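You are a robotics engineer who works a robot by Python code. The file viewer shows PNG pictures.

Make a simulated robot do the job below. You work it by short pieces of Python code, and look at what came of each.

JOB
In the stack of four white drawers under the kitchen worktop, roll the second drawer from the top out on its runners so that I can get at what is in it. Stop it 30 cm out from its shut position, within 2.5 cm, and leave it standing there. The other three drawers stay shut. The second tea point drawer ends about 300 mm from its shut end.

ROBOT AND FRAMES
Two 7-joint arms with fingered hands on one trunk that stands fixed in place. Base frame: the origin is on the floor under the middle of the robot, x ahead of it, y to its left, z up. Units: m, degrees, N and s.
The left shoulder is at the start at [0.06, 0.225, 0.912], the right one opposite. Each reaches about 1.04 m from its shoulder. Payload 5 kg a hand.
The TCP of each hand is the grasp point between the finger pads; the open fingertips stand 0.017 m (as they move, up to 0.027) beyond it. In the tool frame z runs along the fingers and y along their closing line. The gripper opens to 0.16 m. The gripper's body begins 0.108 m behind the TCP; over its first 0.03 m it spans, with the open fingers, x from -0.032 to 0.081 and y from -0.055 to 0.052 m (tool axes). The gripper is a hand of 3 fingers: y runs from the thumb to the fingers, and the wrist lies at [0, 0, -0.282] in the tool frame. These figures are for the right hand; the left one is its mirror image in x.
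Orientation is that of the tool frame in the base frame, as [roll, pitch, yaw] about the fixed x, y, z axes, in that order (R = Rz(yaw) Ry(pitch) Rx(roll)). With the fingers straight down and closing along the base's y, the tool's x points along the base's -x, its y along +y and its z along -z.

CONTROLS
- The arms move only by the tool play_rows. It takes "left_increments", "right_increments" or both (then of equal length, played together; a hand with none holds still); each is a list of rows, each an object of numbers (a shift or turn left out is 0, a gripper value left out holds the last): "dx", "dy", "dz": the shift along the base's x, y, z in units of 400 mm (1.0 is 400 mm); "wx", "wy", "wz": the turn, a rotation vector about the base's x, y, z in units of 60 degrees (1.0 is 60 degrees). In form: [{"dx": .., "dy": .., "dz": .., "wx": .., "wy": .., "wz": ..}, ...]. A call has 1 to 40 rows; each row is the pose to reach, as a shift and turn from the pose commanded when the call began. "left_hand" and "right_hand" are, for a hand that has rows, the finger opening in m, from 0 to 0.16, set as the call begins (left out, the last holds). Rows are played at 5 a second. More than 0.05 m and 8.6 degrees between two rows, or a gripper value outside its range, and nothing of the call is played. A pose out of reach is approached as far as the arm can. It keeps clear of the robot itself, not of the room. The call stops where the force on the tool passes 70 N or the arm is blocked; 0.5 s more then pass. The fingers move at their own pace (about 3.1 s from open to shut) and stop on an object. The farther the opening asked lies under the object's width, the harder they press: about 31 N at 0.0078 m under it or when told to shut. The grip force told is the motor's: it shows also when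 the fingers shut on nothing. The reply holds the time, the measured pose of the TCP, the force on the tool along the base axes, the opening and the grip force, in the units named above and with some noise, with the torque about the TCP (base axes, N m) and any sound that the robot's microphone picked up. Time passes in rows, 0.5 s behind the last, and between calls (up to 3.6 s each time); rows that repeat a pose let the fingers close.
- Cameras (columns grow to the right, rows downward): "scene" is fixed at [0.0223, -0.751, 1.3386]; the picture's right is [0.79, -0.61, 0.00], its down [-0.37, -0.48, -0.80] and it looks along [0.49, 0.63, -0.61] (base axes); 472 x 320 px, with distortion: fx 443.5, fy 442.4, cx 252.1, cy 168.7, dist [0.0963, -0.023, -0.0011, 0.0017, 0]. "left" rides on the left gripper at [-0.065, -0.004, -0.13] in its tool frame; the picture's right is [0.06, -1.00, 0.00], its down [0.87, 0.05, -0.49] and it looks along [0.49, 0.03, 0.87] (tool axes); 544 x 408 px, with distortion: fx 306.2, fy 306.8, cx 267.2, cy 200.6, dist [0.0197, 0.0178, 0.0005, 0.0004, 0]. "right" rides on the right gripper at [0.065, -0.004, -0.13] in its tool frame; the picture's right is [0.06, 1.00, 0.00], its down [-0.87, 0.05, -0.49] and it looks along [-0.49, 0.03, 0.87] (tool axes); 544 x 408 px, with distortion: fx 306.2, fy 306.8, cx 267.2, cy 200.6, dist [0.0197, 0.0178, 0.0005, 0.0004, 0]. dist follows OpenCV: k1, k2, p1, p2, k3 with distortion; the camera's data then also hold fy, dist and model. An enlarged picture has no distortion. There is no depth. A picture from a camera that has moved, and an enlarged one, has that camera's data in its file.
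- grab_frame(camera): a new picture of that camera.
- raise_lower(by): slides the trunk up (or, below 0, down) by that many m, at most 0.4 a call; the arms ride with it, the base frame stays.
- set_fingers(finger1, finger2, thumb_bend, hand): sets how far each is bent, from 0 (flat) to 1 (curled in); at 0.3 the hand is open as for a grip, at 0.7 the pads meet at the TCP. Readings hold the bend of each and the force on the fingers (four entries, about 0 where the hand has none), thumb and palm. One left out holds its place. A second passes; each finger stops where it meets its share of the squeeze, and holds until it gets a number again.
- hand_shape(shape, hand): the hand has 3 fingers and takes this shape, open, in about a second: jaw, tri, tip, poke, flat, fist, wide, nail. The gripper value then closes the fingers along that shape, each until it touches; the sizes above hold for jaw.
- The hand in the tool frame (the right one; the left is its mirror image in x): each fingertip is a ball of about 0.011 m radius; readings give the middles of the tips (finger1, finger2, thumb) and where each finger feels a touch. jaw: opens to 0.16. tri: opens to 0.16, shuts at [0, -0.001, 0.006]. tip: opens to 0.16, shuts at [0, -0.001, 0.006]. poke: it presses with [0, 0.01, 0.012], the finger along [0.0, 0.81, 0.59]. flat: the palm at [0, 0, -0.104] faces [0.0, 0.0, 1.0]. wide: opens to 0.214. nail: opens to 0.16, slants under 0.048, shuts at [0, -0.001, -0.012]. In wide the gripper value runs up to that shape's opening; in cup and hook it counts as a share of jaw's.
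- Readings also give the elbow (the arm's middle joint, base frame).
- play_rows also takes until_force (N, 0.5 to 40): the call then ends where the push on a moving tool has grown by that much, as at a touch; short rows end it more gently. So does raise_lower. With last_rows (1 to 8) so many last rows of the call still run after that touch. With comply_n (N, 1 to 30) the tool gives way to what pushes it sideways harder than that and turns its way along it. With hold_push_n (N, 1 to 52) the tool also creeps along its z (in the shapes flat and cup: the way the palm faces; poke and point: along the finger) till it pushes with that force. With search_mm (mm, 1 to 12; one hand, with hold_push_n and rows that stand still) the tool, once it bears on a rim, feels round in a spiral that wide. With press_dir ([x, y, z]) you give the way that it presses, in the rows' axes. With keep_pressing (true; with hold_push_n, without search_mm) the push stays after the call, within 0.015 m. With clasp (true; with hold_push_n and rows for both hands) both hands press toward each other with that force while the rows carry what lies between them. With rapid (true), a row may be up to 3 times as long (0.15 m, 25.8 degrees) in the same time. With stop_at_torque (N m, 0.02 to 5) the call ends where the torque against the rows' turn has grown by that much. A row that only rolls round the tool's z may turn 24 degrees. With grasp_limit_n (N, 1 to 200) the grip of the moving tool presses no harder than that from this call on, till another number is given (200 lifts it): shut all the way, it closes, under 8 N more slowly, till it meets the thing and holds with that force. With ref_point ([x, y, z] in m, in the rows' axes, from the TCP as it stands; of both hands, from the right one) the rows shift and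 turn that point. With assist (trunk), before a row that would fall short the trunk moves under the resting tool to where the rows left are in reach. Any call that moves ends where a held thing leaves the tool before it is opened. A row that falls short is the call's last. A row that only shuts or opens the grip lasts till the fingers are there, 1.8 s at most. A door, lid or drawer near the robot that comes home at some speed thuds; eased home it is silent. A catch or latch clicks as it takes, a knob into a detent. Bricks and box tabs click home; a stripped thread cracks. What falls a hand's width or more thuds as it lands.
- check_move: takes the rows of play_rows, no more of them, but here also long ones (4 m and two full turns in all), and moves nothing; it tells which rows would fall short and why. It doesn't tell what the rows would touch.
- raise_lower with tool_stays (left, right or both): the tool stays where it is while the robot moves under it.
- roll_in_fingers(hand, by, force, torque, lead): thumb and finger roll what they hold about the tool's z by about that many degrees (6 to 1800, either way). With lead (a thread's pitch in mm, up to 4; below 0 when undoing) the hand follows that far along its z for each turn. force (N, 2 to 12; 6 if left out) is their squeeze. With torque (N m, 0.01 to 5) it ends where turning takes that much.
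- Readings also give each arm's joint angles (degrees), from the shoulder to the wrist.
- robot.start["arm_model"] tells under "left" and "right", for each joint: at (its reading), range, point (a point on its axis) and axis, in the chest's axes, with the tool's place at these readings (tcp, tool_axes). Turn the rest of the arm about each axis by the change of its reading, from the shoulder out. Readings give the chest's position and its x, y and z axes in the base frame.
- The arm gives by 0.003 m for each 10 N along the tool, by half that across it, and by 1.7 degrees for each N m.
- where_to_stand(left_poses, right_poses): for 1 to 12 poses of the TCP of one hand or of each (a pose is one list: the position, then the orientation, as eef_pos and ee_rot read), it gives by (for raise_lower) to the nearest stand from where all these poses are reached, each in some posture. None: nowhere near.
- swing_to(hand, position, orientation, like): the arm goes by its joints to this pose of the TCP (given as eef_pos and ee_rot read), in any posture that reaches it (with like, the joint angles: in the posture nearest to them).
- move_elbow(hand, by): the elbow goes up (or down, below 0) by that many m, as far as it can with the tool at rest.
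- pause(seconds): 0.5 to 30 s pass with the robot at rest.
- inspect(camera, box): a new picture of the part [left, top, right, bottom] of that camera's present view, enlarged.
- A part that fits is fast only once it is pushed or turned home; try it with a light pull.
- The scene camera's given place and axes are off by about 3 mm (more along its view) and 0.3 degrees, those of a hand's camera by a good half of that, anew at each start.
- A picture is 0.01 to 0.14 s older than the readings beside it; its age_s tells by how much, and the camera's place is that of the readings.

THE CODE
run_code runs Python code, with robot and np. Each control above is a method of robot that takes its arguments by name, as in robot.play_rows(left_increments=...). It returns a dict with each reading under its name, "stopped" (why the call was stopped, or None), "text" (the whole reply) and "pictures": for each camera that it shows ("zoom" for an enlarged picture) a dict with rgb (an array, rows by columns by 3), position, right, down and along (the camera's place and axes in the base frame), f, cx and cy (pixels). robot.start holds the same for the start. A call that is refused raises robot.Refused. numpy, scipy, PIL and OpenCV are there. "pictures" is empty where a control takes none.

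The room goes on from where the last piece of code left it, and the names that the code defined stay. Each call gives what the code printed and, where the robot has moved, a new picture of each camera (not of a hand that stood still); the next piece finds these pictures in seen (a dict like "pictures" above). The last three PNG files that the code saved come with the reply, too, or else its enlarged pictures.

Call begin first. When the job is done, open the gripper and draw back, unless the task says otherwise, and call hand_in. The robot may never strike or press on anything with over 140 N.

Request:
begin()

```text
The code runs in /workdir/runs/start0.
clock: 0.0
left_eef_pos: [0.4983, 0.3671, 0.9511]
left_ee_rot: [179.9, 0.0, 179.9]
left_contact_force: [0.3, 0.0, 0.1]
left_ft_torque: [0.02, -0.02, 0.03]
left_gripper_width: 0.1602
left_grasp_force: 0.1
left_shape: jaw
left_bend: [0.3, 0.3, 0.3]
left_finger forces: [0.0, 0.0, 0.0, 0.1, 0.1, 0.0]
left_fingertips: [[-0.0141, 0.0913, 0.0057], [0.0146, 0.0913, 0.0058], [0.0003, -0.0915, 0.0052]]
left_joint angles: [-19.5, 7.3, -25.2, 96.5, -44.0, 90.0, 62.1]
left_elbow: [0.1467, 0.3488, 1.2854]
right_eef_pos: [0.4914, -0.5049, 0.8517]
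right_ee_rot: [180.0, 0.0, 180.0]
right_contact_force: [-1.1, -0.2, 0.0]
right_ft_torque: [0.0, 0.01, 0.01]
right_gripper_width: 0.16
right_grasp_force: 0.1
right_shape: jaw
right_bend: [0.3, 0.3, 0.3]
right_finger forces: [0.0, 0.0, 0.0, 0.1, 0.1, 0.0]
right_fingertips: [[0.0148, 0.09, 0.007], [-0.0152, 0.0896, 0.0076], [-0.0001, -0.092, 0.0044]]
right_joint angles: [16.3, 12.5, -8.5, 96.9, -39.3, 74.7, -128.1]
right_elbow: [0.1774, -0.3973, 1.2568]
trunk travel left (down, up): [-0.3, 0.29]
chest position: [-0.0001, 0.0005, 0.9121]
chest axes: [[1.0, 0.0, -0.0001], [0.0, 1.0, 0.0], [0.0001, 0.0, 1.0]]
at 0 s; pictures: scene, right, left
```

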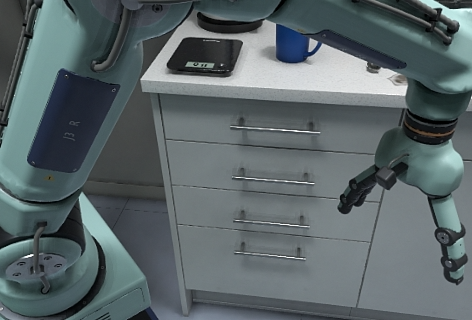

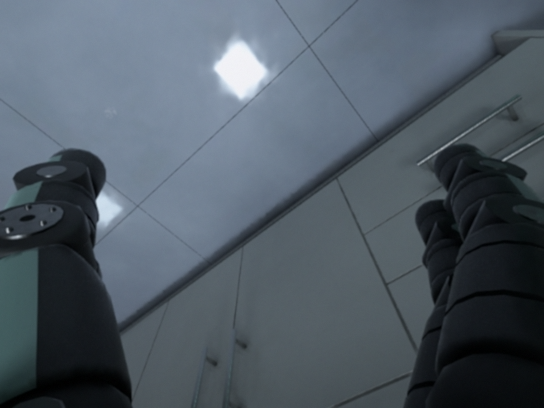

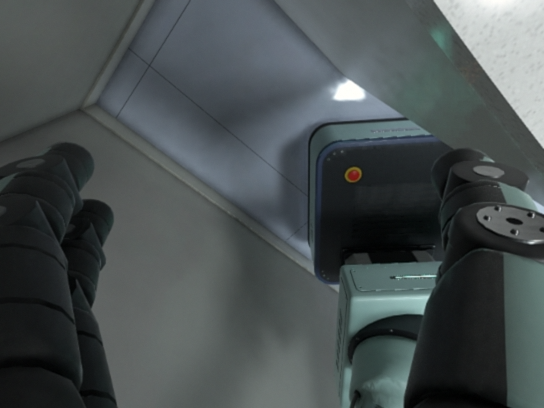

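```python
import numpy as np, cv2
from PIL import Image
print(robot.start.keys())
for k,p in robot.start['pictures'].items():
    print(k,{a:b for a,b in p.items() if a!='rgb'})
print(robot.start['arm_model'])
r=robot.inspect(camera='scene',box=[130,60,400,320])
z=r['pictures']['zoom']
print({a:b for a,b in z.items() if a!='rgb'}, z['rgb'].shape)
Image.fromarray(z['rgb']).save('z0.png')
s=robot.start['pictures']['scene']['rgb']
Image.fromarray(s).resize((1416,960),Image.LANCZOS).save('s0.png')
```

```text
dict_keys(['stopped', 'text', 'clock', 'left_eef_pos', 'left_ee_rot', 'left_contact_force', 'left_ft_torque', 'left_gripper_width', 'left_grasp_force', 'left_shape', 'left_bend', 'left_finger forces', 'left_fingertips', 'left_joint angles', 'left_elbow', 'right_eef_pos', 'right_ee_rot', 'right_contact_force', 'right_ft_torque', 'right_gripper_width', 'right_grasp_force', 'right_shape', 'right_bend', 'right_finger forces', 'right_fingertips', 'right_joint angles', 'right_elbow', 'trunk travel left (down, up)', 'chest position', 'chest axes', 'pictures', 'arm_model'])
scene {'position': array([ 0.0223, -0.751 ,  1.3386]), 'right': array([ 0.7911, -0.6116,  0.    ]), 'down': array([-0.3704, -0.4791, -0.7958]), 'along': array([ 0.4867,  0.6296, -0.6055]), 'f': 443.5, 'cx': 252.1, 'cy': 168.7, 'fy': 442.4, 'dist': array([ 0.0963, -0.023 , -0.0011,  0.0017,  0.    ]), 'model': 'radial', 'age_s': 0.074}
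right {'position': array([ 0.4253, -0.5066,  0.9824]), 'right': array([-0.0613,  0.9982,  0.001 ]), 'down': array([0.8696, 0.0529, 0.4909]), 'along': array([ 0.4899,  0.031 , -0.8712]), 'f': 306.2, 'cx': 267.2, 'cy': 200.6, 'fy': 306.8, 'dist': array([0.0197, 0.0178, 0.0005, 0.0004, 0.    ]), 'model': 'radial', 'age_s': 0.084}
left {'position': array([0.563 , 0.3641, 1.0814]), 'right': array([-6.200e-02, -9.981e-01, -9.000e-04]), 'down': array([-0.8687,  0.0535,  0.4925]), 'along': array([-0.4915,  0.0313, -0.8703]), 'f': 306.2, 'cx': 267.2, 'cy': 200.6, 'fy': 306.8, 'dist': array([0.0197, 0.0178, 0.0005, 0.0004, 0.    ]), 'model': 'radial', 'age_s': 0.071}
{'left': {'at': [-19.48, 7.3, -25.24, 96.51, -44.01, 90.04, 62.07], 'range': [[-129.0, 129.0], [-84.0, 118.0], [-147.0, 147.0], [2.0, 147.0], [-164.0, 164.0], [-164.0, 164.0], [-172.0, 172.0]], 'point': [[0.06, 0.1663, -0.1603], [0.0599, 0.2248, 0.0001], [0.0744, 0.261, 0.1141], [0.1465, 0.3477, 0.3746], [0.265, 0.3621, 0.3823], [0.4976, 0.3676, 0.3224], [0.4976, 0.3676, 0.2524]], 'axis': [[-0.0001, 0.3429, 0.9394], [0.3335, 0.8856, -0.3233], [-0.1198, -0.3003, -0.9463], [-0.097, 0.9521, -0.2899], [-0.9681, -0.0227, 0.2495], [-0.4057, 0.7651, 0.5001], [-0.0002, 0.0, 1.0]], 'slides': [False, False, False, False, False, False, False], 'tcp': [0.4976, 0.3676, 0.0407], 'tool_axes': [[-1.0, 0.0, -0.0002], [0.0, 1.0, 0.0], [0.0002, 0.0, -1.0]]}, 'right': {'at': [16.32, 12.46, -8.47, 96.94, -39.27, 74.73, -128.13], 'range': [[-129.0, 129.0], [-84.0, 118.0], [-147.0, 147.0], [2.0, 147.0], [-164.0, 164.0], [-164.0, 164.0], [-172.0, 172.0]], 'point': [[0.06, -0.1662, -0.1603], [0.0599, -0.2248, 0.0001], [0.0849, -0.272, 0.1081], [0.1775, -0.3944, 0.3469], [0.2863, -0.441, 0.3293], [0.4915, -0.5046, 0.2217], [0.4915, -0.5046, 0.1517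]], 'axis': [[0.0001, 0.3429, -0.9394], [0.281, 0.9015, 0.3291], [0.207, -0.3918, 0.8965], [0.416, 0.8646, 0.2818], [0.854, -0.2649, -0.4477], [0.5347, 0.6811, -0.5002], [0.0, 0.0, -1.0]], 'slides': [False, False, False, False, False, False, False], 'tcp': [0.4915, -0.5046, -0.06], 'tool_axes': [[-1.0, 0.0001, 0.0], [0.0001, 1.0, 0.0], [0.0, 0.0, -1.0]]}}
{'position': array([ 0.0223, -0.751 ,  1.3386]), 'right': array([ 0.7911, -0.6116,  0.    ]), 'down': array([-0.3704, -0.4791, -0.7958]), 'along': array([ 0.4867,  0.6296, -0.6055]), 'f': 547.1, 'cx': 220.6, 'cy': 133.4, 'age_s': 0.074} (319, 472, 3)
at 0 s; pictures: z0.png, s0.png
```

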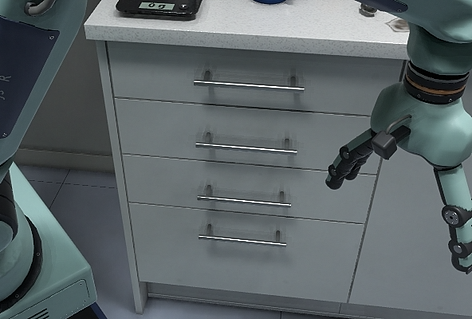

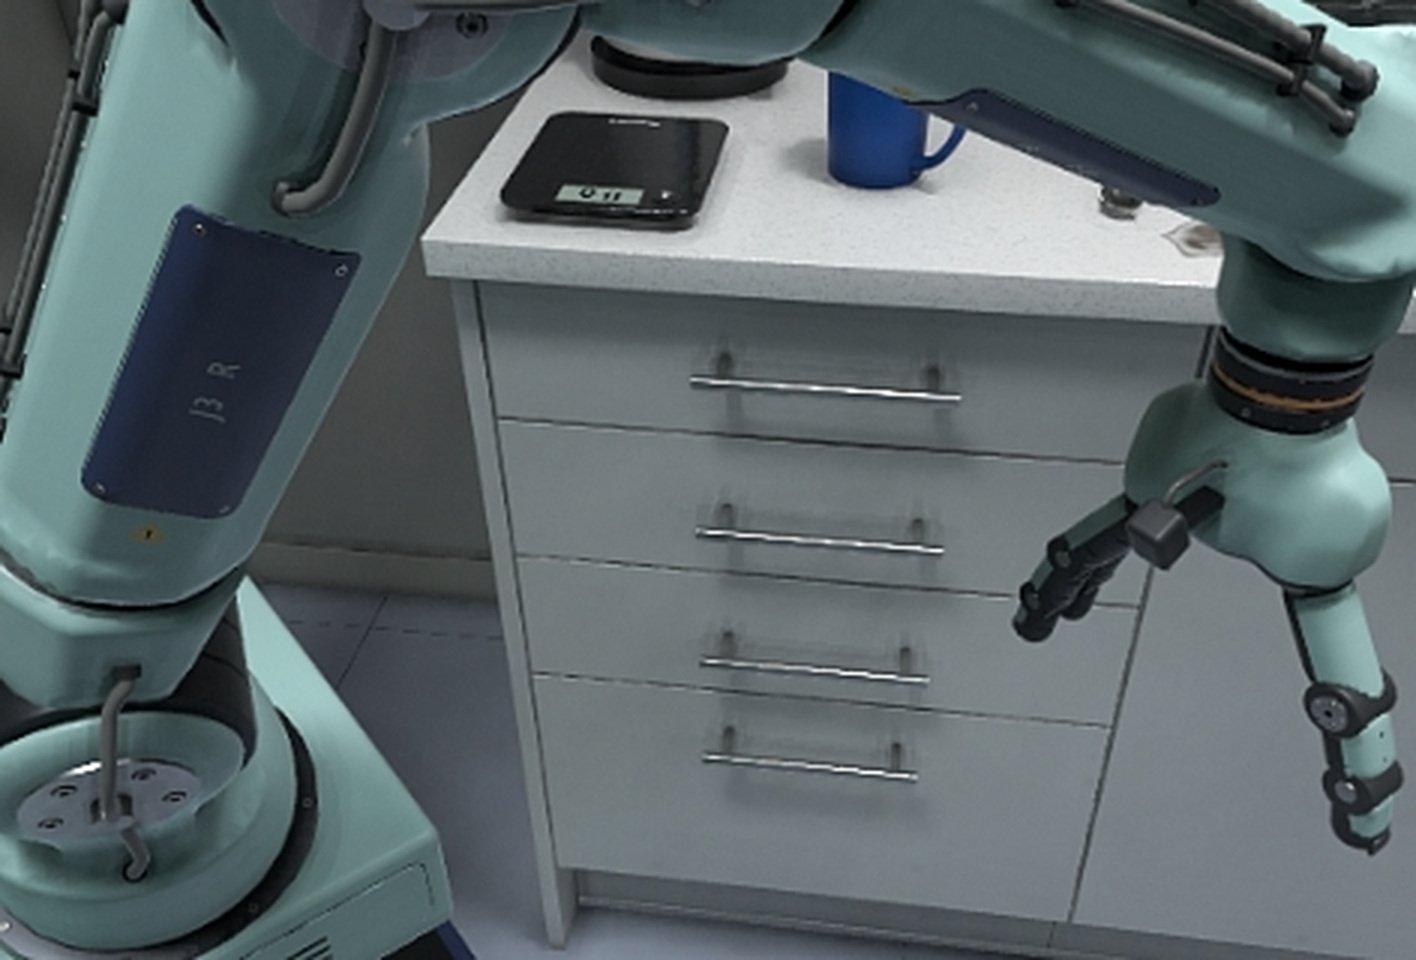

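```python
def ray(p,u,v):
    if 'dist' in p and p.get('dist') is not None:
        K=np.array([[p['f'],0,p['cx']],[0,p.get('fy',p['f']),p['cy']],[0,0,1]])
        x,y=cv2.undistortPoints(np.array([[[u,v]]],float),K,np.array(p['dist'],float))[0,0]
    else:
        x=(u-p['cx'])/p['f']; y=(v-p['cy'])/p.get('fy',p['f'])
    d=x*np.array(p['right'])+y*np.array(p['down'])+np.array(p['along'])
    return np.array(p['position']),d/np.linalg.norm(d)
def atz(p,u,v,z):
    o,d=ray(p,u,v); return o+d*(z-o[2])/d[2]
def tri(rs):
    A=np.zeros((3,3));b=np.zeros(3)
    for o,d in rs:
        M=np.eye(3)-np.outer(d,d);A+=M;b+=M@o
    x=np.linalg.solve(A,b)
    return x,[np.linalg.norm(np.cross(x-o,d)) for o,d in rs]
def proj(p,X):
    X=np.array(X,float)-p['position']
    c=np.array([X@p['right'],X@p['down'],X@p['along']])
    K=np.array([[p['f'],0,p['cx']],[0,p.get('fy',p['f']),p['cy']],[0,0,1]])
    return cv2.projectPoints(c[None],np.zeros(3),np.zeros(3),K,np.array(p.get('dist',np.zeros(5)),float))[0][0,0]
np.set_printoptions(precision=4,suppress=True)
S=robot.start['pictures']['scene'];R0=robot.start['pictures']['right'];L0=robot.start['pictures']['left']
print('foot',atz(S,557/3,946/3,0))
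for z in (0.85,0.9):
    print('top',atz(S,423/3,238/3,z),atz(S,1218/3,287/3,z))
print('h4 left',tri([ray(S,704/3,757/3),ray(R0,519,99)]))
print('h4 right',tri([ray(S,917/3,777/3),ray(R0,418,163)]))
r=robot.inspect(camera='scene',box=[215,105,335,275]); Z1=r['pictures']['zoom']
Image.fromarray(Z1['rgb']).resize((Z1['rgb'].shape[1]*2,Z1['rgb'].shape[0]*2),Image.LANCZOS).save('z1.png')
r=robot.inspect(camera='scene',box=[222,155,322,205]); Z2=r['pictures']['zoom']
Image.fromarray(Z2['rgb']).resize((Z2['rgb'].shape[1]*2,Z2['rgb'].shape[0]*2),Image.LANCZOS).save('z2.png')
Image.fromarray(R0['rgb']).resize((1088,816),Image.LANCZOS).save('r0.png')
```

```text
foot [0.4051 0.119  0.    ]
top [0.4211 0.2095 0.85  ] [ 0.8608 -0.2395  0.85  ]
top [0.3803 0.1113 0.9   ] [ 0.775  -0.2919  0.9   ]
h4 left (array([ 0.5203, -0.0222,  0.3657]), [np.float64(0.0028173361893761664), np.float64(0.0028173361893762214)])
h4 right (array([ 0.6531, -0.178 ,  0.3834]), [np.float64(0.0014102124288004954), np.float64(0.001410212428800531)])
at 0 s; pictures: z1.png, z2.png, r0.png
```

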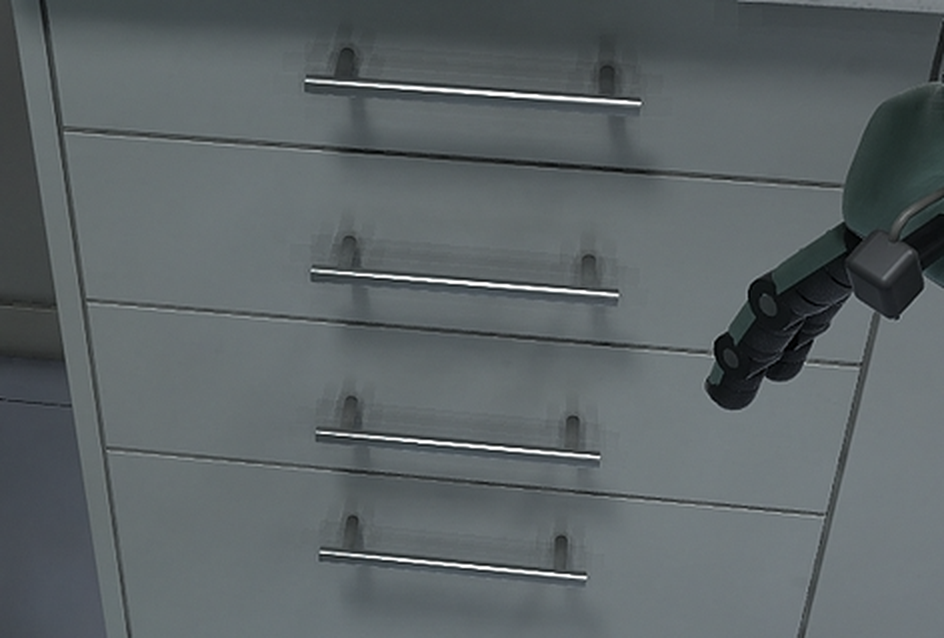

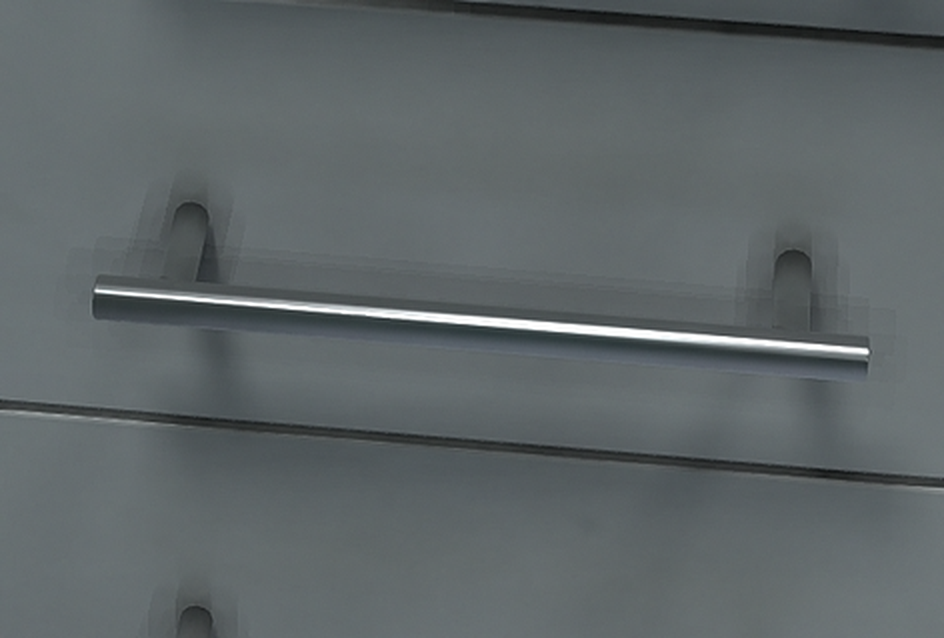

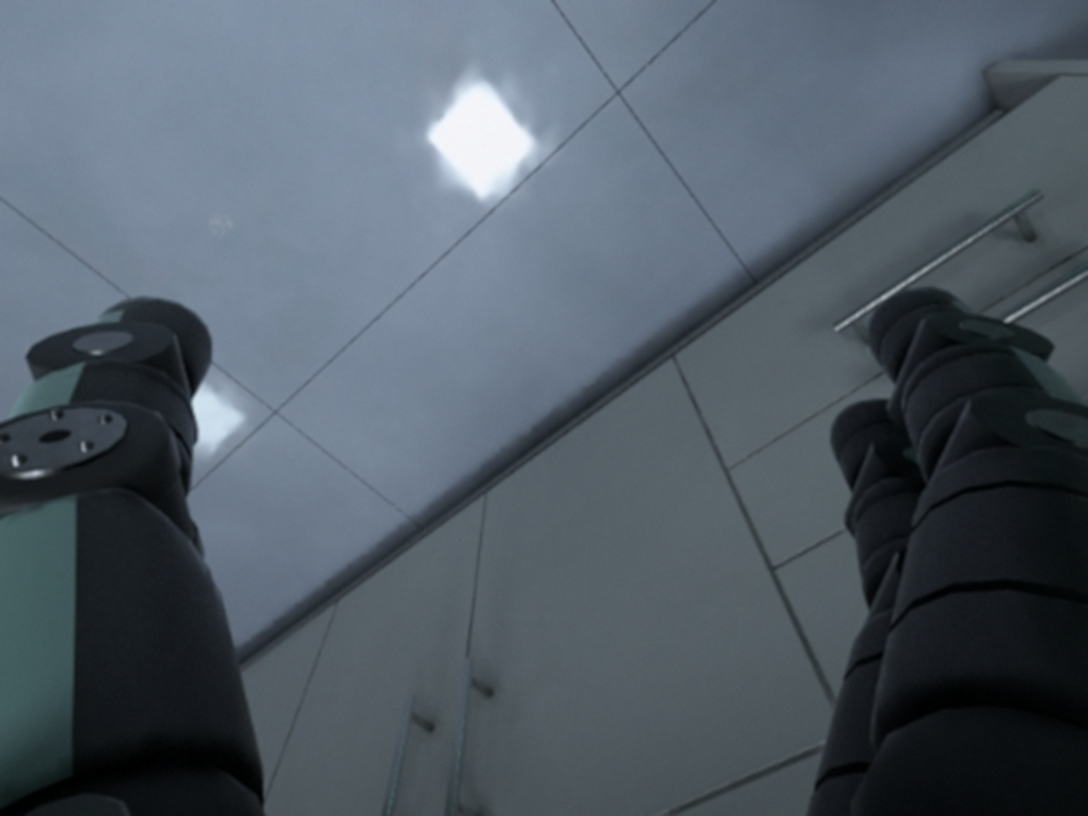

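```python
def hz(p,u,v,s=2): return ray(p,(u+.5)/s-.5,(v+.5)/s-.5)
def hdir(p,a,b,s=2):
    n=np.cross(hz(p,*a,s)[1],hz(p,*b,s)[1]); d=np.cross(n,[0,0,1]); d/=np.linalg.norm(d)
    if d[0]<0:d=-d
    return d,np.degrees(np.arctan2(d[1],d[0]))
for a,b in [((64,129),(840,186)),((87,300),(862,365)),((106,450),(825,515)),((311,274),(619,297)),((319,555),(587,579))]:
    print(hdir(Z1,a,b))
print(hdir(R0,(240,668),(1004,113)),hdir(R0,(836,328),(1041,194)),hdir(R0,(190,490),(716,2)))
print('h4L',tri([hz(Z1,319,555),hz(R0,1041,195)]))
print('h4R',tri([hz(Z1,587,579),hz(R0,836,328)]))
print('gap34 R',tri([hz(Z1,825,515),hz(R0,728,468)]))
print('gap23 R',tri([hz(Z1,862,365),hz(R0,775,568)]))
print('foot',atz(R0,493,35,0), atz(S,557/3,946/3,0))
print('h4 postL base',tri([hz(Z1,352,521),hz(R0,1029,237)]))
```

```text
(array([ 0.7055, -0.7087, -0.    ]), np.float64(-45.128458566081754))
(array([ 0.7059, -0.7084, -0.    ]), np.float64(-45.10172479276257))
(array([ 0.7085, -0.7057, -0.    ]), np.float64(-44.88366804643402))
(array([ 0.7129, -0.7012, -0.    ]), np.float64(-44.52567097594888))
(array([ 0.714 , -0.7001, -0.    ]), np.float64(-44.43716686320395))
(array([ 0.7029, -0.7113,  0.    ]), np.float64(-45.34109823433471)) (array([ 0.6984, -0.7157,  0.    ]), np.float64(-45.703707396697716)) (array([ 0.7037, -0.7105,  0.    ]), np.float64(-45.27933585019887))
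h4L (array([ 0.5166, -0.024 ,  0.3688]), [np.float64(0.0029540735925331677), np.float64(0.0029540735925332423)])
h4R (array([ 0.6578, -0.1738,  0.3755]), [np.float64(0.0014999119138367864), np.float64(0.001499911913836718)])
gap34 R (array([ 0.8165, -0.263 ,  0.4149]), [np.float64(0.0004863777909559488), np.float64(0.00048637779095585384)])
gap23 R (array([ 0.8592, -0.2379,  0.5249]), [np.float64(0.0003455538374533628), np.float64(0.0003455538374534256)])
foot [ 0.4152  0.1198 -0.    ] [0.4051 0.119  0.    ]
h4 postL base (array([ 0.5551, -0.0164,  0.3722]), [np.float64(0.0008115913621540443), np.float64(0.0008115913621539265)])
at 0 s; pictures: none, as the robot has not moved
```

```python
from scipy.spatial.transform import Rotation as Rot
n=np.array([1,1,0])/2**.5; t=np.array([1,-1,0])/2**.5; up=np.array([0,0,1.])
def onpl(r,d0): o,d=r; return o+d*(d0-o@n)/(d@n)
def ntz(X): X=np.array(X); return np.array([X@n,X@t,X[2]])
def xyz(a,b,c): return a*n+b*t+c*up
for nm,a,b in [('h1',(305,83),(641,105)),('h2',(311,274),(619,297)),('h3',(316,434),(600,459)),('h4',(319,555),(587,579))]:
    print(nm,ntz(onpl(hz(Z1,*a),0.345)),ntz(onpl(hz(Z1,*b),0.345)))
for a in [(64,129),(87,300),(106,450),(862,365),(825,515),(349,243),(588,262)]:
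    print(a,ntz(onpl(hz(Z1,*a),0.38)))
def Rtool(tilt,flip=False,yaw=0):
    a=np.radians(tilt); z=n*np.cos(a)-up*np.sin(a); y=up*np.cos(a)+n*np.sin(a)
    if flip:y=-y
    M=np.column_stack([np.cross(y,z),y,z])
    return Rot.from_euler('z',yaw,degrees=True).as_matrix()@M
def eul(M): return list(Rot.from_matrix(M).as_euler('xyz',degrees=True))
H=(onpl(hz(Z1,311,274),0.345)+onpl(hz(Z1,619,297),0.345))/2
print(H)
for tilt in (0,15,30,45):
  for flip in (False,True):
    poses=[list(H-n*d)+eul(Rtool(tilt,flip)) for d in (0,0.15,0.3,0.38)]
    poses=[[float(v) for v in p] for p in poses]
    print(tilt,flip,robot.where_to_stand(right_poses=poses)['text'])
```

```text
h1 [0.345  0.3859 0.7949] [0.345  0.5909 0.7955]
h2 [0.345  0.3855 0.6449] [0.345  0.5903 0.6463]
h3 [0.345  0.385  0.4972] [0.345  0.5893 0.4977]
h4 [0.345  0.384  0.3686] [0.345  0.5893 0.3709]
(64, 129) [0.38   0.2149 0.7237]
(87, 300) [0.38   0.2141 0.5761]
(106, 450) [0.38   0.2124 0.4255]
(862, 365) [0.38   0.7619 0.5753]
(825, 515) [0.38   0.7601 0.4267]
(349, 243) [0.38   0.4061 0.6465]
(588, 262) [0.38   0.5689 0.6462]
[ 0.5889 -0.101   0.6456]
0 False by: 0.0
0 True by: 0.0
15 False by: 0.0
15 True by: 0.0
30 False by: 0.0
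30 True by: 0.0
45 False by: 0.0
45 True by: 0.0
at 0 s; pictures: scene
```

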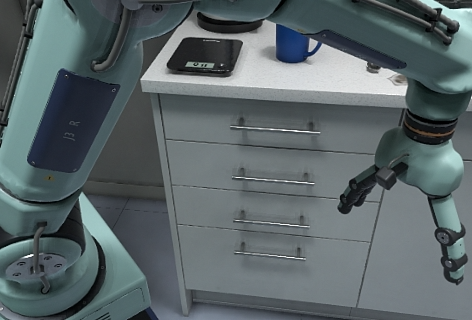

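```python
Image.fromarray(L0['rgb']).resize((1088,816),Image.LANCZOS).save('l0.png')
r=robot.inspect(camera='scene',box=[0,170,220,320]); Z3=r['pictures']['zoom']
Image.fromarray(Z3['rgb']).resize((Z3['rgb'].shape[1]*2,Z3['rgb'].shape[0]*2),Image.LANCZOS).save('z3.png')
for z in (0.6,0.65,0.7,0.75,0.8):
    print(z,atz(S,243/3,578/3,z),atz(S,438/3,832/3,z),atz(L0,340,265,z),atz(L0,435,262,z))
print(tri([ray(S,243/3,578/3),ray(L0,341,266)]))
state=dict(robot.start)
def cur(st=None):
    st=st or state
    return np.array(st['right_eef_pos']),Rot.from_euler('xyz',st['right_ee_rot'],degrees=True).as_matrix()
cmdP,cmdR=cur()
def mkrows(way,step=0.03,astep=6,P0=None,R0_=None):
    P0=cmdP if P0 is None else P0; Rr=cmdR if R0_ is None else R0_
    rows=[];p,Rm=P0,Rr
    for (q,Q) in way:
        rv=Rot.from_matrix(Q@Rm.T).as_rotvec()
        N=max(1,int(np.ceil(max(np.linalg.norm(q-p)/step,np.degrees(np.linalg.norm(rv))/astep)-1e-9)))
        for i in range(1,N+1):
            pi=p+(q-p)*i/N; Ri=Rot.from_rotvec(rv*i/N).as_matrix()@Rm
            d=(pi-P0)/0.4; w=np.degrees(Rot.from_matrix(Ri@Rr.T).as_rotvec())/60
            rows.append(dict(zip(['dx','dy','dz','wx','wy','wz'],[float(v) for v in (*d,*w)])))
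        p,Rm=q,Q
    return rows
for tilt in (0,15,30):
    Q=Rtool(tilt)
    rows=mkrows([(H-0.18*n,Q),(H,Q),(H-0.3*n,Q),(H-0.38*n,Q)],step=0.05,astep=8)
    print(tilt,len(rows),robot.check_move(right_increments=rows)['text'])
```

```text
0.6 [0.2105 0.2028 0.6   ] [ 0.2154 -0.1428  0.6   ] [0.1314 0.2423 0.6   ] [0.1289 0.0528 0.6   ]
0.65 [0.1977 0.1383 0.65  ] [ 0.2023 -0.184   0.65  ] [0.1762 0.255  0.65  ] [0.174  0.0852 0.65  ]
0.7 [0.185  0.0737 0.7   ] [ 0.1892 -0.2252  0.7   ] [0.2211 0.2676 0.7   ] [0.219  0.1175 0.7   ]
0.75 [0.1723 0.0091 0.75  ] [ 0.1762 -0.2663  0.75  ] [0.2659 0.2803 0.75  ] [0.2641 0.1498 0.75  ]
0.8 [ 0.1595 -0.0554  0.8   ] [ 0.1631 -0.3075  0.8   ] [0.3107 0.2929 0.8   ] [0.3092 0.1821 0.8   ]
(array([0.1851, 0.2288, 0.6142]), [np.float64(0.03820604465066679), np.float64(0.038206044650666786)])
0 25 every row is in reach
right fingertips at the last pose, as now bent (base frame): [[0.315, -0.354, 0.736], [0.336, -0.375, 0.736], [0.324, -0.366, 0.554]]
15 23 every row is in reach
right fingertips at the last pose, as now bent (base frame): [[0.331, -0.338, 0.731], [0.352, -0.359, 0.731], [0.307, -0.383, 0.556]]
30 22 every row is in reach
right fingertips at the last pose, as now bent (base frame): [[0.346, -0.323, 0.72], [0.367, -0.344, 0.72], [0.291, -0.399, 0.564]]
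at 0 s; pictures: scene, l0.png, z3.png
```

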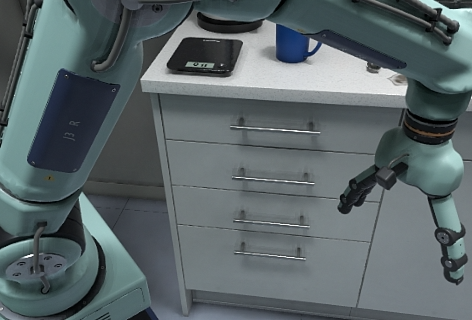

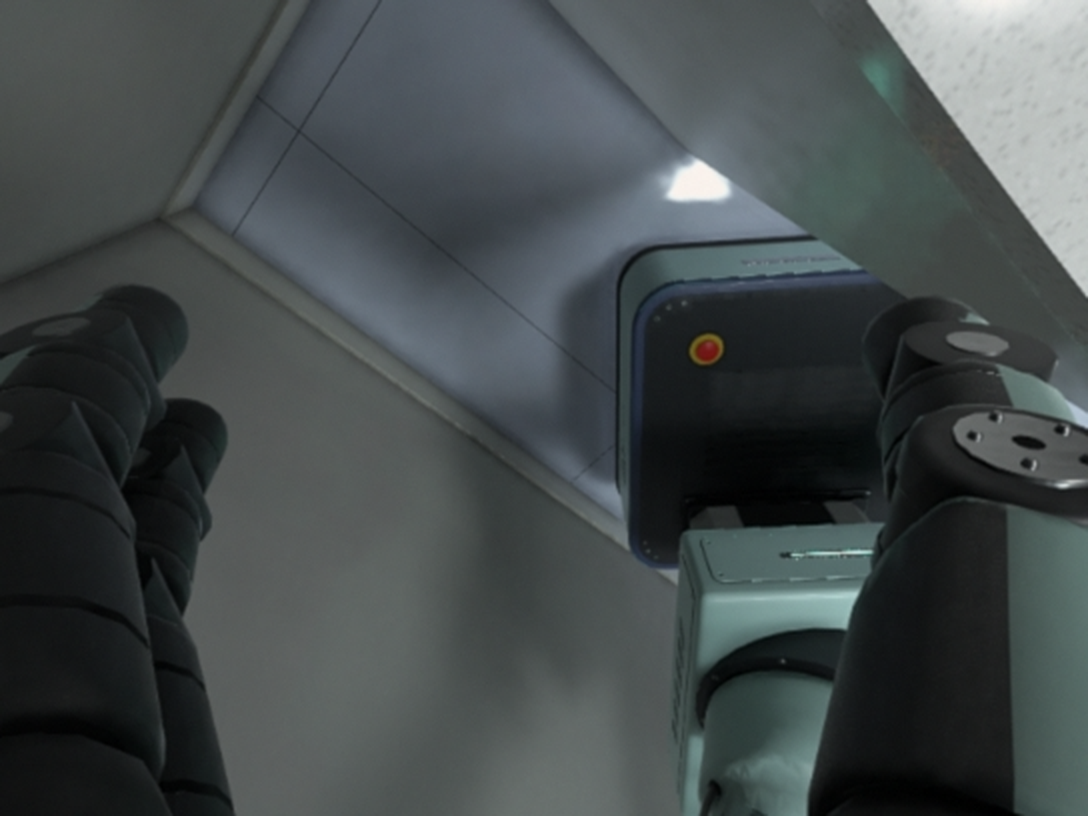

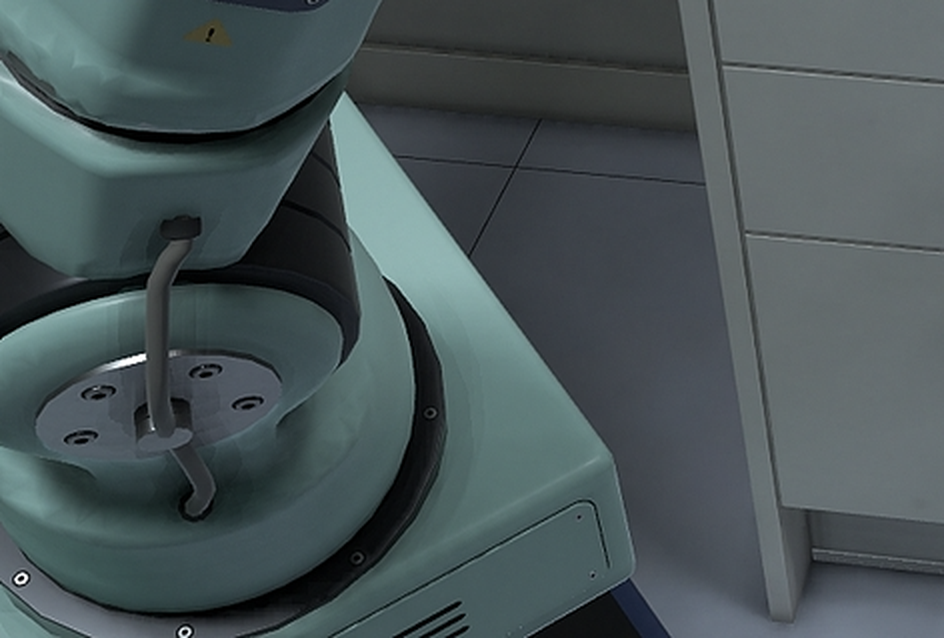

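```python
def xz(r1,r2):
    (o1,d1),(o2,d2)=r1,r2
    A=np.array([[d1[0],-d2[0]],[d1[2],-d2[2]]]); s=np.linalg.solve(A,(o2-o1)[[0,2]])
    return o1+s[0]*d1,o2+s[1]*d2
print('top edge',xz(hz(Z3,612,452),hz(L0,705,592)))
print('bottom edge',xz(hz(Z3,635,578),hz(L0,685,532)))
for z in (0.2,0.25,0.3,0.35):
    print(z,'base front',atz(L0,380,141,z),'col',atz(L0,346,252,z),atz(L0,433,250,z))
print(atz(L0,380,120,0.0),atz(L0,380,120,0.05))
for by in (0.15,0.2):
  for tilt in (0,15,30):
    poses=[list(H-n*d-up*by)+eul(Rtool(tilt)) for d in (0,0.15,0.3,0.38)]
    poses=[[float(v) for v in p] for p in poses]
    Q=Rtool(tilt); Hh=H-up*by
    rows=mkrows([(Hh-0.18*n,Q),(Hh,Q),(Hh-0.3*n,Q),(Hh-0.38*n,Q)],step=0.05,astep=8)
    print(by,tilt,robot.where_to_stand(right_poses=poses)['text'],robot.check_move(right_increments=rows)['text'][:300])
```

```text
top edge (array([ 0.1821, -0.2464,  0.7291]), array([0.1821, 0.2522, 0.7291]))
bottom edge (array([ 0.1784, -0.2516,  0.6547]), array([0.1784, 0.252 , 0.6547]))
0.2 base front [0.2472 0.0491 0.2   ] col [-0.1667  0.1226  0.2   ] [-0.175  -0.1876  0.2   ]
0.25 base front [0.2651 0.067  0.25  ] col [-0.1253  0.1363  0.25  ] [-0.1331 -0.1563  0.25  ]
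0.3 base front [0.283  0.0849 0.3   ] col [-0.0839  0.15    0.3   ] [-0.0913 -0.125   0.3   ]
0.35 base front [0.301  0.1027 0.35  ] col [-0.0425  0.1637  0.35  ] [-0.0494 -0.0937  0.35  ]
[ 0.2525 -0.013   0.    ] [0.2668 0.0044 0.05  ]
0.15 0 by: 0.0 every row is in reach
right fingertips at the last pose, as now bent (base frame): [[0.315, -0.354, 0.586], [0.336, -0.375, 0.586], [0.324, -0.366, 0.404]]
0.15 15 by: 0.0 every row is in reach
right fingertips at the last pose, as now bent (base frame): [[0.331, -0.338, 0.581], [0.352, -0.359, 0.581], [0.307, -0.383, 0.406]]
0.15 30 by: 0.0 every row is in reach
right fingertips at the last pose, as now bent (base frame): [[0.346, -0.323, 0.57], [0.367, -0.344, 0.57], [0.291, -0.399, 0.414]]
0.2 0 by: 0.0 every row is in reach
right fingertips at the last pose, as now bent (base frame): [[0.315, -0.354, 0.536], [0.336, -0.375, 0.536], [0.324, -0.366, 0.354]]
0.2 15 by: 0.0 every row is in reach
right fingertips at the last pose, as now bent (base frame): [[0.331, -0.338, 0.531], [0.352, -0.359, 0.531], [0.307, -0.383, 0.356]]
0.2 30 by: 0.0 every row is in reach
right fingertips at the last pose, as now bent (base frame): [[0.346, -0.323, 0.52], [0.367, -0.344, 0.52], [0.291, -0.399, 0.364]]
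at 0 s; pictures: scene
```

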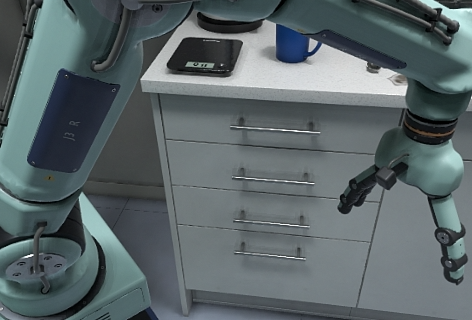

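```python
def show(r,keys=('stopped','clock','right_eef_pos','right_ee_rot','right_contact_force','right_ft_torque','right_gripper_width','right_grasp_force','right_joint angles','right_elbow','chest position')):
    for k in keys:
        if k in r: print(k,r[k])
    print('ntz tcp',ntz(r['right_eef_pos']),'elbow',ntz(r['right_elbow']),'F ntz',ntz(r['right_contact_force']))
state=robot.raise_lower(by=0.13,tool_stays='both')
print(state['text'])
```

```text
clock: 2.7
left_eef_pos: [0.4982, 0.3673, 0.9506]
left_ee_rot: [179.9, 0.0, 179.9]
left_contact_force: [-0.4, -0.5, -0.4]
left_ft_torque: [-0.04, 0.03, -0.01]
left_gripper_width: 0.1602
left_grasp_force: 0.1
left_shape: jaw
left_bend: [0.3, 0.3, 0.3]
left_finger forces: [0.2, 0.1, 0.0, 0.1, 0.1, 0.0]
left_fingertips: [[-0.0141, 0.0913, 0.0057], [0.0146, 0.0913, 0.0058], [0.0003, -0.0915, 0.0052]]
left_joint angles: [-14.2, 13.5, -26.9, 109.9, -34.1, 64.4, 70.0]
left_elbow: [0.1859, 0.3414, 1.4034]
right_eef_pos: [0.4914, -0.505, 0.8514]
right_ee_rot: [180.0, 0.0, 180.0]
right_contact_force: [0.1, 0.4, 0.5]
right_ft_torque: [-0.01, -0.02, 0.0]
right_gripper_width: 0.16
right_grasp_force: 0.1
right_shape: jaw
right_bend: [0.3, 0.3, 0.3]
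right_finger forces: [0.1, 0.0, 0.0, 0.1, 0.1, 0.0]
right_fingertips: [[0.0152, 0.09, 0.0054], [-0.0156, 0.0903, 0.0063], [-0.0001, -0.092, 0.0044]]
right_joint angles: [20.8, 21.6, -9.4, 105.0, -33.8, 53.0, -120.2]
right_elbow: [0.2301, -0.4135, 1.357]
trunk travel left (down, up): [-0.43, 0.16]
chest position: [0.0001, -0.0006, 1.0414]
chest axes: [[1.0, 0.0, 0.0], [0.0, 1.0, 0.0], [0.0, 0.0, 1.0]]
at 3 s; pictures: scene
```

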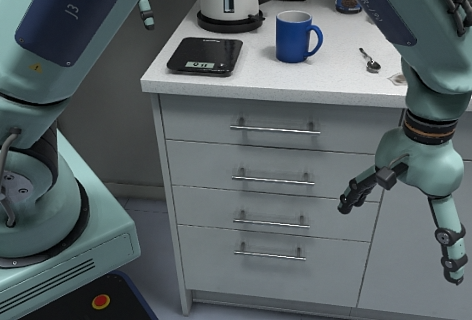

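```python
S_before=seen['scene']
cmdP=np.array([0.4914,-0.505,0.8517]); cmdR=Rot.from_euler('xyz',[180,0,180],degrees=True).as_matrix()
def go(way,step=0.025,astep=5,**kw):
    global cmdP,cmdR,state
    rows=mkrows(way,step,astep)
    assert len(rows)<=40,len(rows)
    state=robot.play_rows(right_increments=rows,**kw)
    if state['stopped'] or 'comply_n' in kw: cmdP,cmdR=cur()
    else: cmdP,cmdR=np.array(way[-1][0]),way[-1][1]
    show(state); return state
Q=Rtool(10)
rows=mkrows([(H-0.18*n,Q),(H,Q),(H-0.3*n,Q),(H-0.40*n,Q)],step=0.05,astep=8)
c=robot.check_move(right_increments=rows)['text'];print(c)
if 'every row' in c: 
    go([(H-0.18*n,Q)]); print(state['text'][-200:])
```

```text
every row is in reach
right fingertips at the last pose, as now bent (base frame): [[0.311, -0.358, 0.733], [0.332, -0.379, 0.733], [0.298, -0.391, 0.554]]
stopped None
clock 6.8
right_eef_pos [0.4591, -0.2273, 0.6447]
right_ee_rot [100.0, 0.0, 135.0]
right_contact_force [0.9, -0.1, -0.2]
right_ft_torque [-0.01, 0.01, -0.04]
right_gripper_width 0.1601
right_grasp_force 0.1
right_joint angles [103.5, 92.6, 47.6, 119.7, 3.3, 19.3, -152.4]
right_elbow [-0.0059, -0.579, 0.8649]
chest position [-0.0004, -0.0007, 1.0404]
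ntz tcp [0.1639 0.4854 0.6447] elbow [-0.4136  0.4052  0.8649] F ntz [ 0.5657  0.7071 -0.2   ]
turn about the tool's z of: [360.0, -80.0]
trunk travel left (down, up): [-0.43, 0.16]
chest position: [-0.0004, -0.0007, 1.0404]
chest axes: [[1.0, 0.0, -0.0001], [0.0, 1.0, 0.0], [0.0001, 0.0, 1.0]]
at 7 s; pictures: scene, right
```

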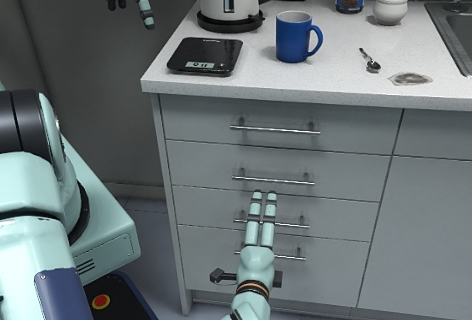

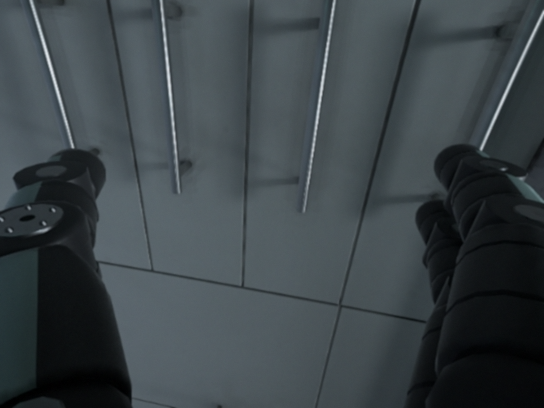

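```python
R1=seen['right']; S1=seen['scene']
print(proj(R1,xyz(0.345,0.5903,0.646)),proj(R1,xyz(0.38,0.5689,0.646)),proj(R1,xyz(0.38,0.7619,0.5753)),proj(R1,xyz(0.38,0.7601,0.4267)))
r=robot.inspect(camera='right',box=[220,140,400,320]); Z4=r['pictures']['zoom']
Image.fromarray(Z4['rgb']).resize((Z4['rgb'].shape[1]*2,Z4['rgb'].shape[0]*2),Image.LANCZOS).save('z4.png')
Image.fromarray(R1['rgb']).resize((1088,816),Image.LANCZOS).save('r1.png')
r=robot.inspect(camera='scene',box=[150,90,420,270]); Z5=r['pictures']['zoom']
Image.fromarray(Z5['rgb']).resize((Z5['rgb'].shape[1]*2,Z5['rgb'].shape[0]*2),Image.LANCZOS).save('z5.png')
```

```text
[289.3746 198.9786] [294.3302 170.0688] [235.874  278.8449] [145.8125 262.3792]
at 7 s; pictures: z4.png, r1.png, z5.png
```

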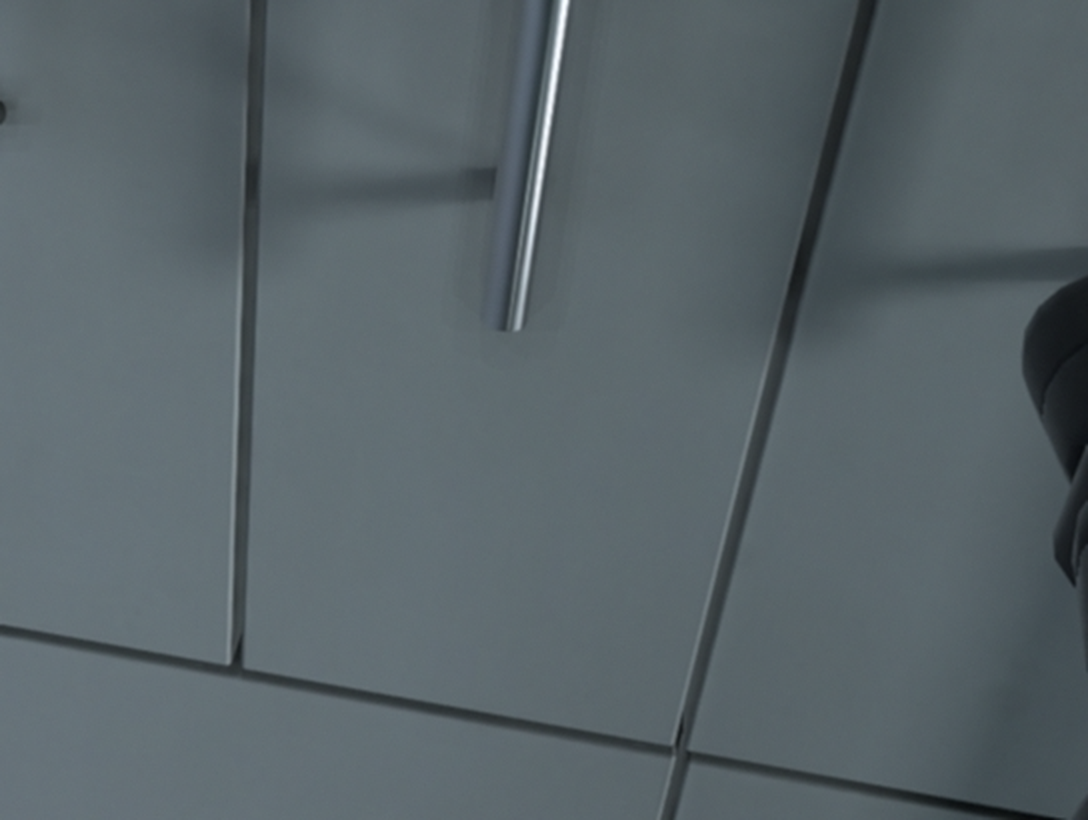

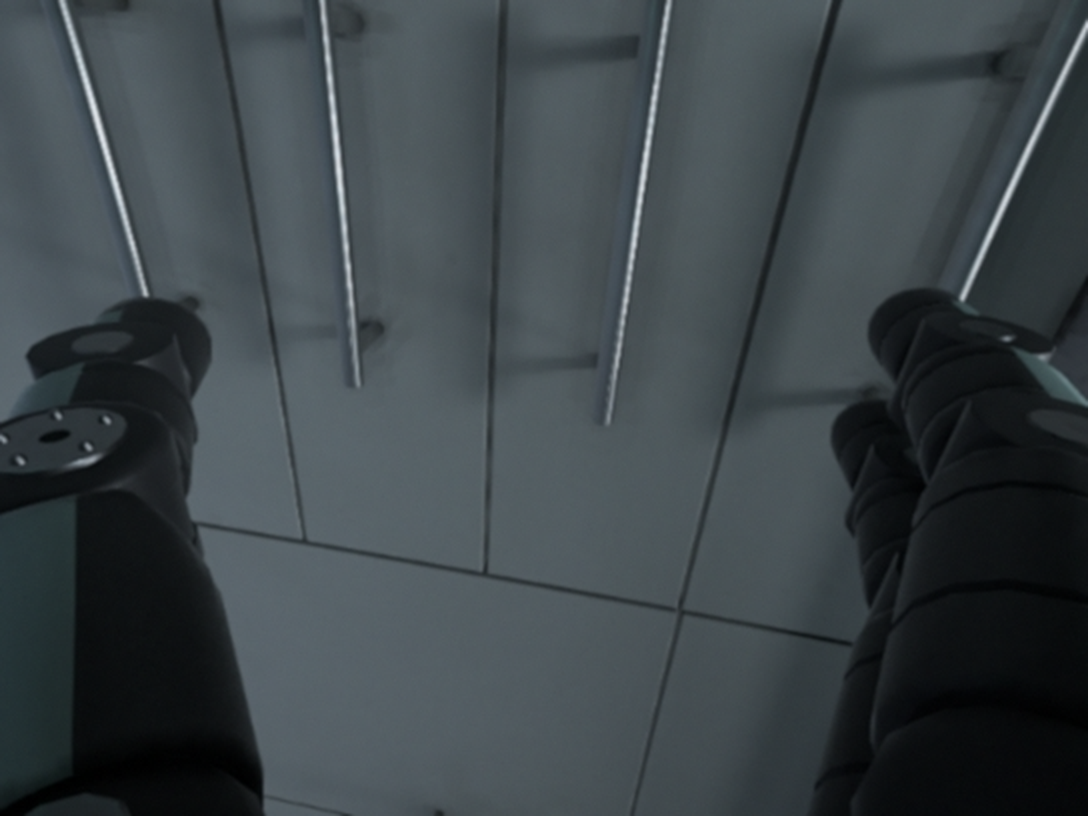

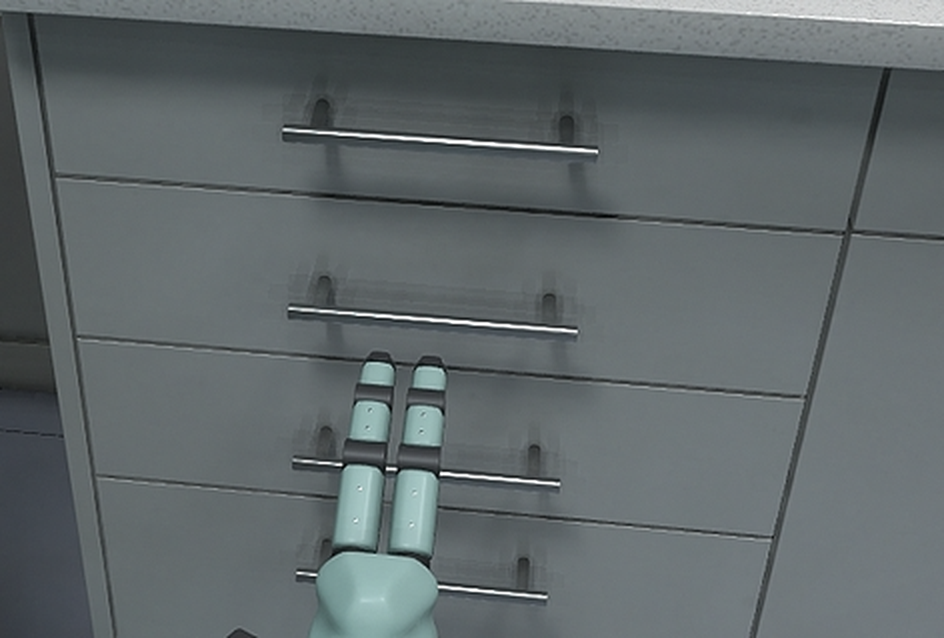

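```python
def T(nm,*rs):
    x,e=tri(rs); print(nm,ntz(x),np.array(e)); return x
h2R=T('h2R',hz(Z2,869,359),hz(Z4,503,329))
T('h2R',hz(Z5,578,332),hz(Z4,503,329))
T('h3R',hz(Z5,560,485),hz(R1,353,385))
T('c12',hz(Z5,848,233),hz(Z4,681,751))
T('c23',hz(Z5,806,398),hz(Z4,235,669))
T('c34',hz(Z5,773,539),hz(R1,304,541))
T('h3 postR',hz(Z5,534,450),hz(R1,376,329))
T('h3 postL',hz(Z5,326,432),hz(R1,349,20))
T('h1 postL',hz(Z5,322,105),hz(R1,1008,64))
print(hdir(Z4,(258,0),(235,660)),hdir(Z4,(868,0),(683,740)),hdir(R1,(657,0),(605,424)),hdir(R1,(316,0),(353,385)))
a=h2R@n
print(ntz(onpl(hz(Z2,94,297),a)),ntz(onpl(hz(Z2,869,359),a)),ntz(onpl(hz(R1,657,0),a)))
```

```text
h2R [0.3227 0.5904 0.6619] [0.0017 0.0017]
h2R [0.3243 0.5909 0.6621] [0.0023 0.0023]
h3R [0.3218 0.5885 0.52  ] [0.0009 0.0009]
c12 [0.3645 0.7608 0.7338] [0.0002 0.0002]
c23 [0.3623 0.7576 0.5896] [0.0002 0.0002]
c34 [0.3611 0.7564 0.4465] [0.0009 0.0009]
h3 postR [0.3564 0.5682 0.5204] [0.0008 0.0008]
h3 postL [0.36   0.4109 0.5168] [0.0024 0.0024]
h1 postL [0.3627 0.4123 0.8065] [0.0028 0.0028]
(array([ 0.6963, -0.7178, -0.    ]), np.float64(-45.872284601220024)) (array([ 0.7017, -0.7124,  0.    ]), np.float64(-45.43343430122667)) (array([ 0.9998,  0.0214, -0.    ]), np.float64(1.2276491908229403)) (array([ 0.7028, -0.7113, -0.    ]), np.float64(-45.344192320107226))
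[0.3227 0.3896 0.6634] [0.3227 0.5891 0.6634] [0.3227 0.4006 0.6597]
at 7 s; pictures: none, as the robot has not moved
```

```python
B=xyz(0.323,0.490,0.661)
Q=Rtool(5)
go([(B-0.05*n,Q)]*8,step=0.015,right_hand=0.045)
print(state['right_fingertips'])
```

```text
stopped None
clock 9.9
right_eef_pos [0.5396, -0.1524, 0.6617]
right_ee_rot [95.1, -0.1, 135.1]
right_contact_force [0.1, 0.5, 0.1]
right_ft_torque [-0.03, 0.01, 0.0]
right_gripper_width 0.044
right_grasp_force 0.1
right_joint angles [93.8, 103.9, 52.4, 115.5, 4.4, 11.7, -149.7]
right_elbow [0.064, -0.5467, 0.7962]
chest position [-0.0005, -0.0007, 1.0403]
ntz tcp [0.2738 0.4893 0.6617] elbow [-0.3413  0.4318  0.7962] F ntz [ 0.4243 -0.2828  0.1   ]
[[0.0149, 0.033, 0.0063], [-0.0155, 0.0332, 0.0056], [-0.0002, -0.0333, 0.0047]]
at 10 s; pictures: scene, right
```

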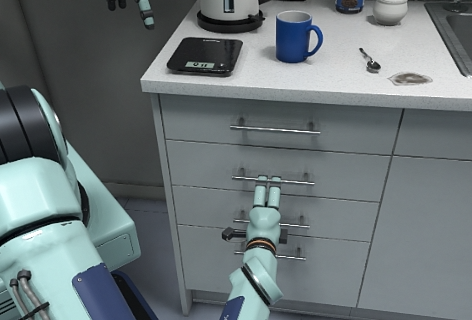

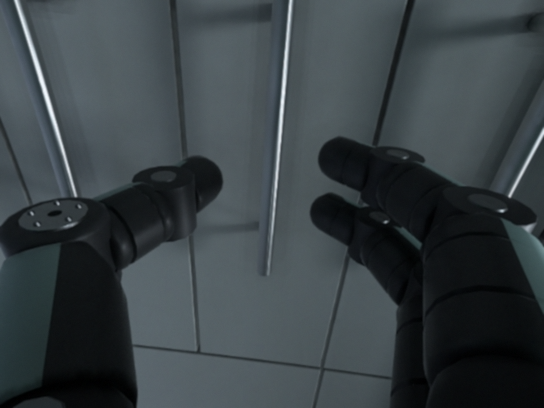

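```python
R2=seen['right']
print(proj(R2,xyz(0.323,0.590,0.661)),proj(R2,xyz(0.323,0.49,0.661)),proj(R2,xyz(0.3623,0.7576,0.5896)),proj(R2,xyz(0.3645,0.7608,0.7338)))
T('h2R',hz(Z4,503,329),ray(R2,264.5,275))
T('h2R',hz(Z2,869,359),hz(Z4,503,329),ray(R2,264.5,275))
T('c12',hz(Z4,681,751),ray(R2,322.5,368.5))
T('c23',hz(Z4,235,669),ray(R2,198.5,352))
Image.fromarray(R2['rgb']).resize((1088,816),Image.LANCZOS).save('r2.png')
```

```text
[263.8728 274.8054] [272.8719 152.846 ] [197.8261 354.3483] [322.0801 369.346 ]
h2R [0.3298 0.5964 0.6611] [0.0001 0.0001]
h2R [0.3231 0.5904 0.6617] [0.0017 0.0018 0.0003]
c12 [0.3681 0.7647 0.7348] [0.0003 0.0003]
c23 [0.3718 0.7675 0.5872] [0. 0.]
at 10 s; pictures: r2.png
```

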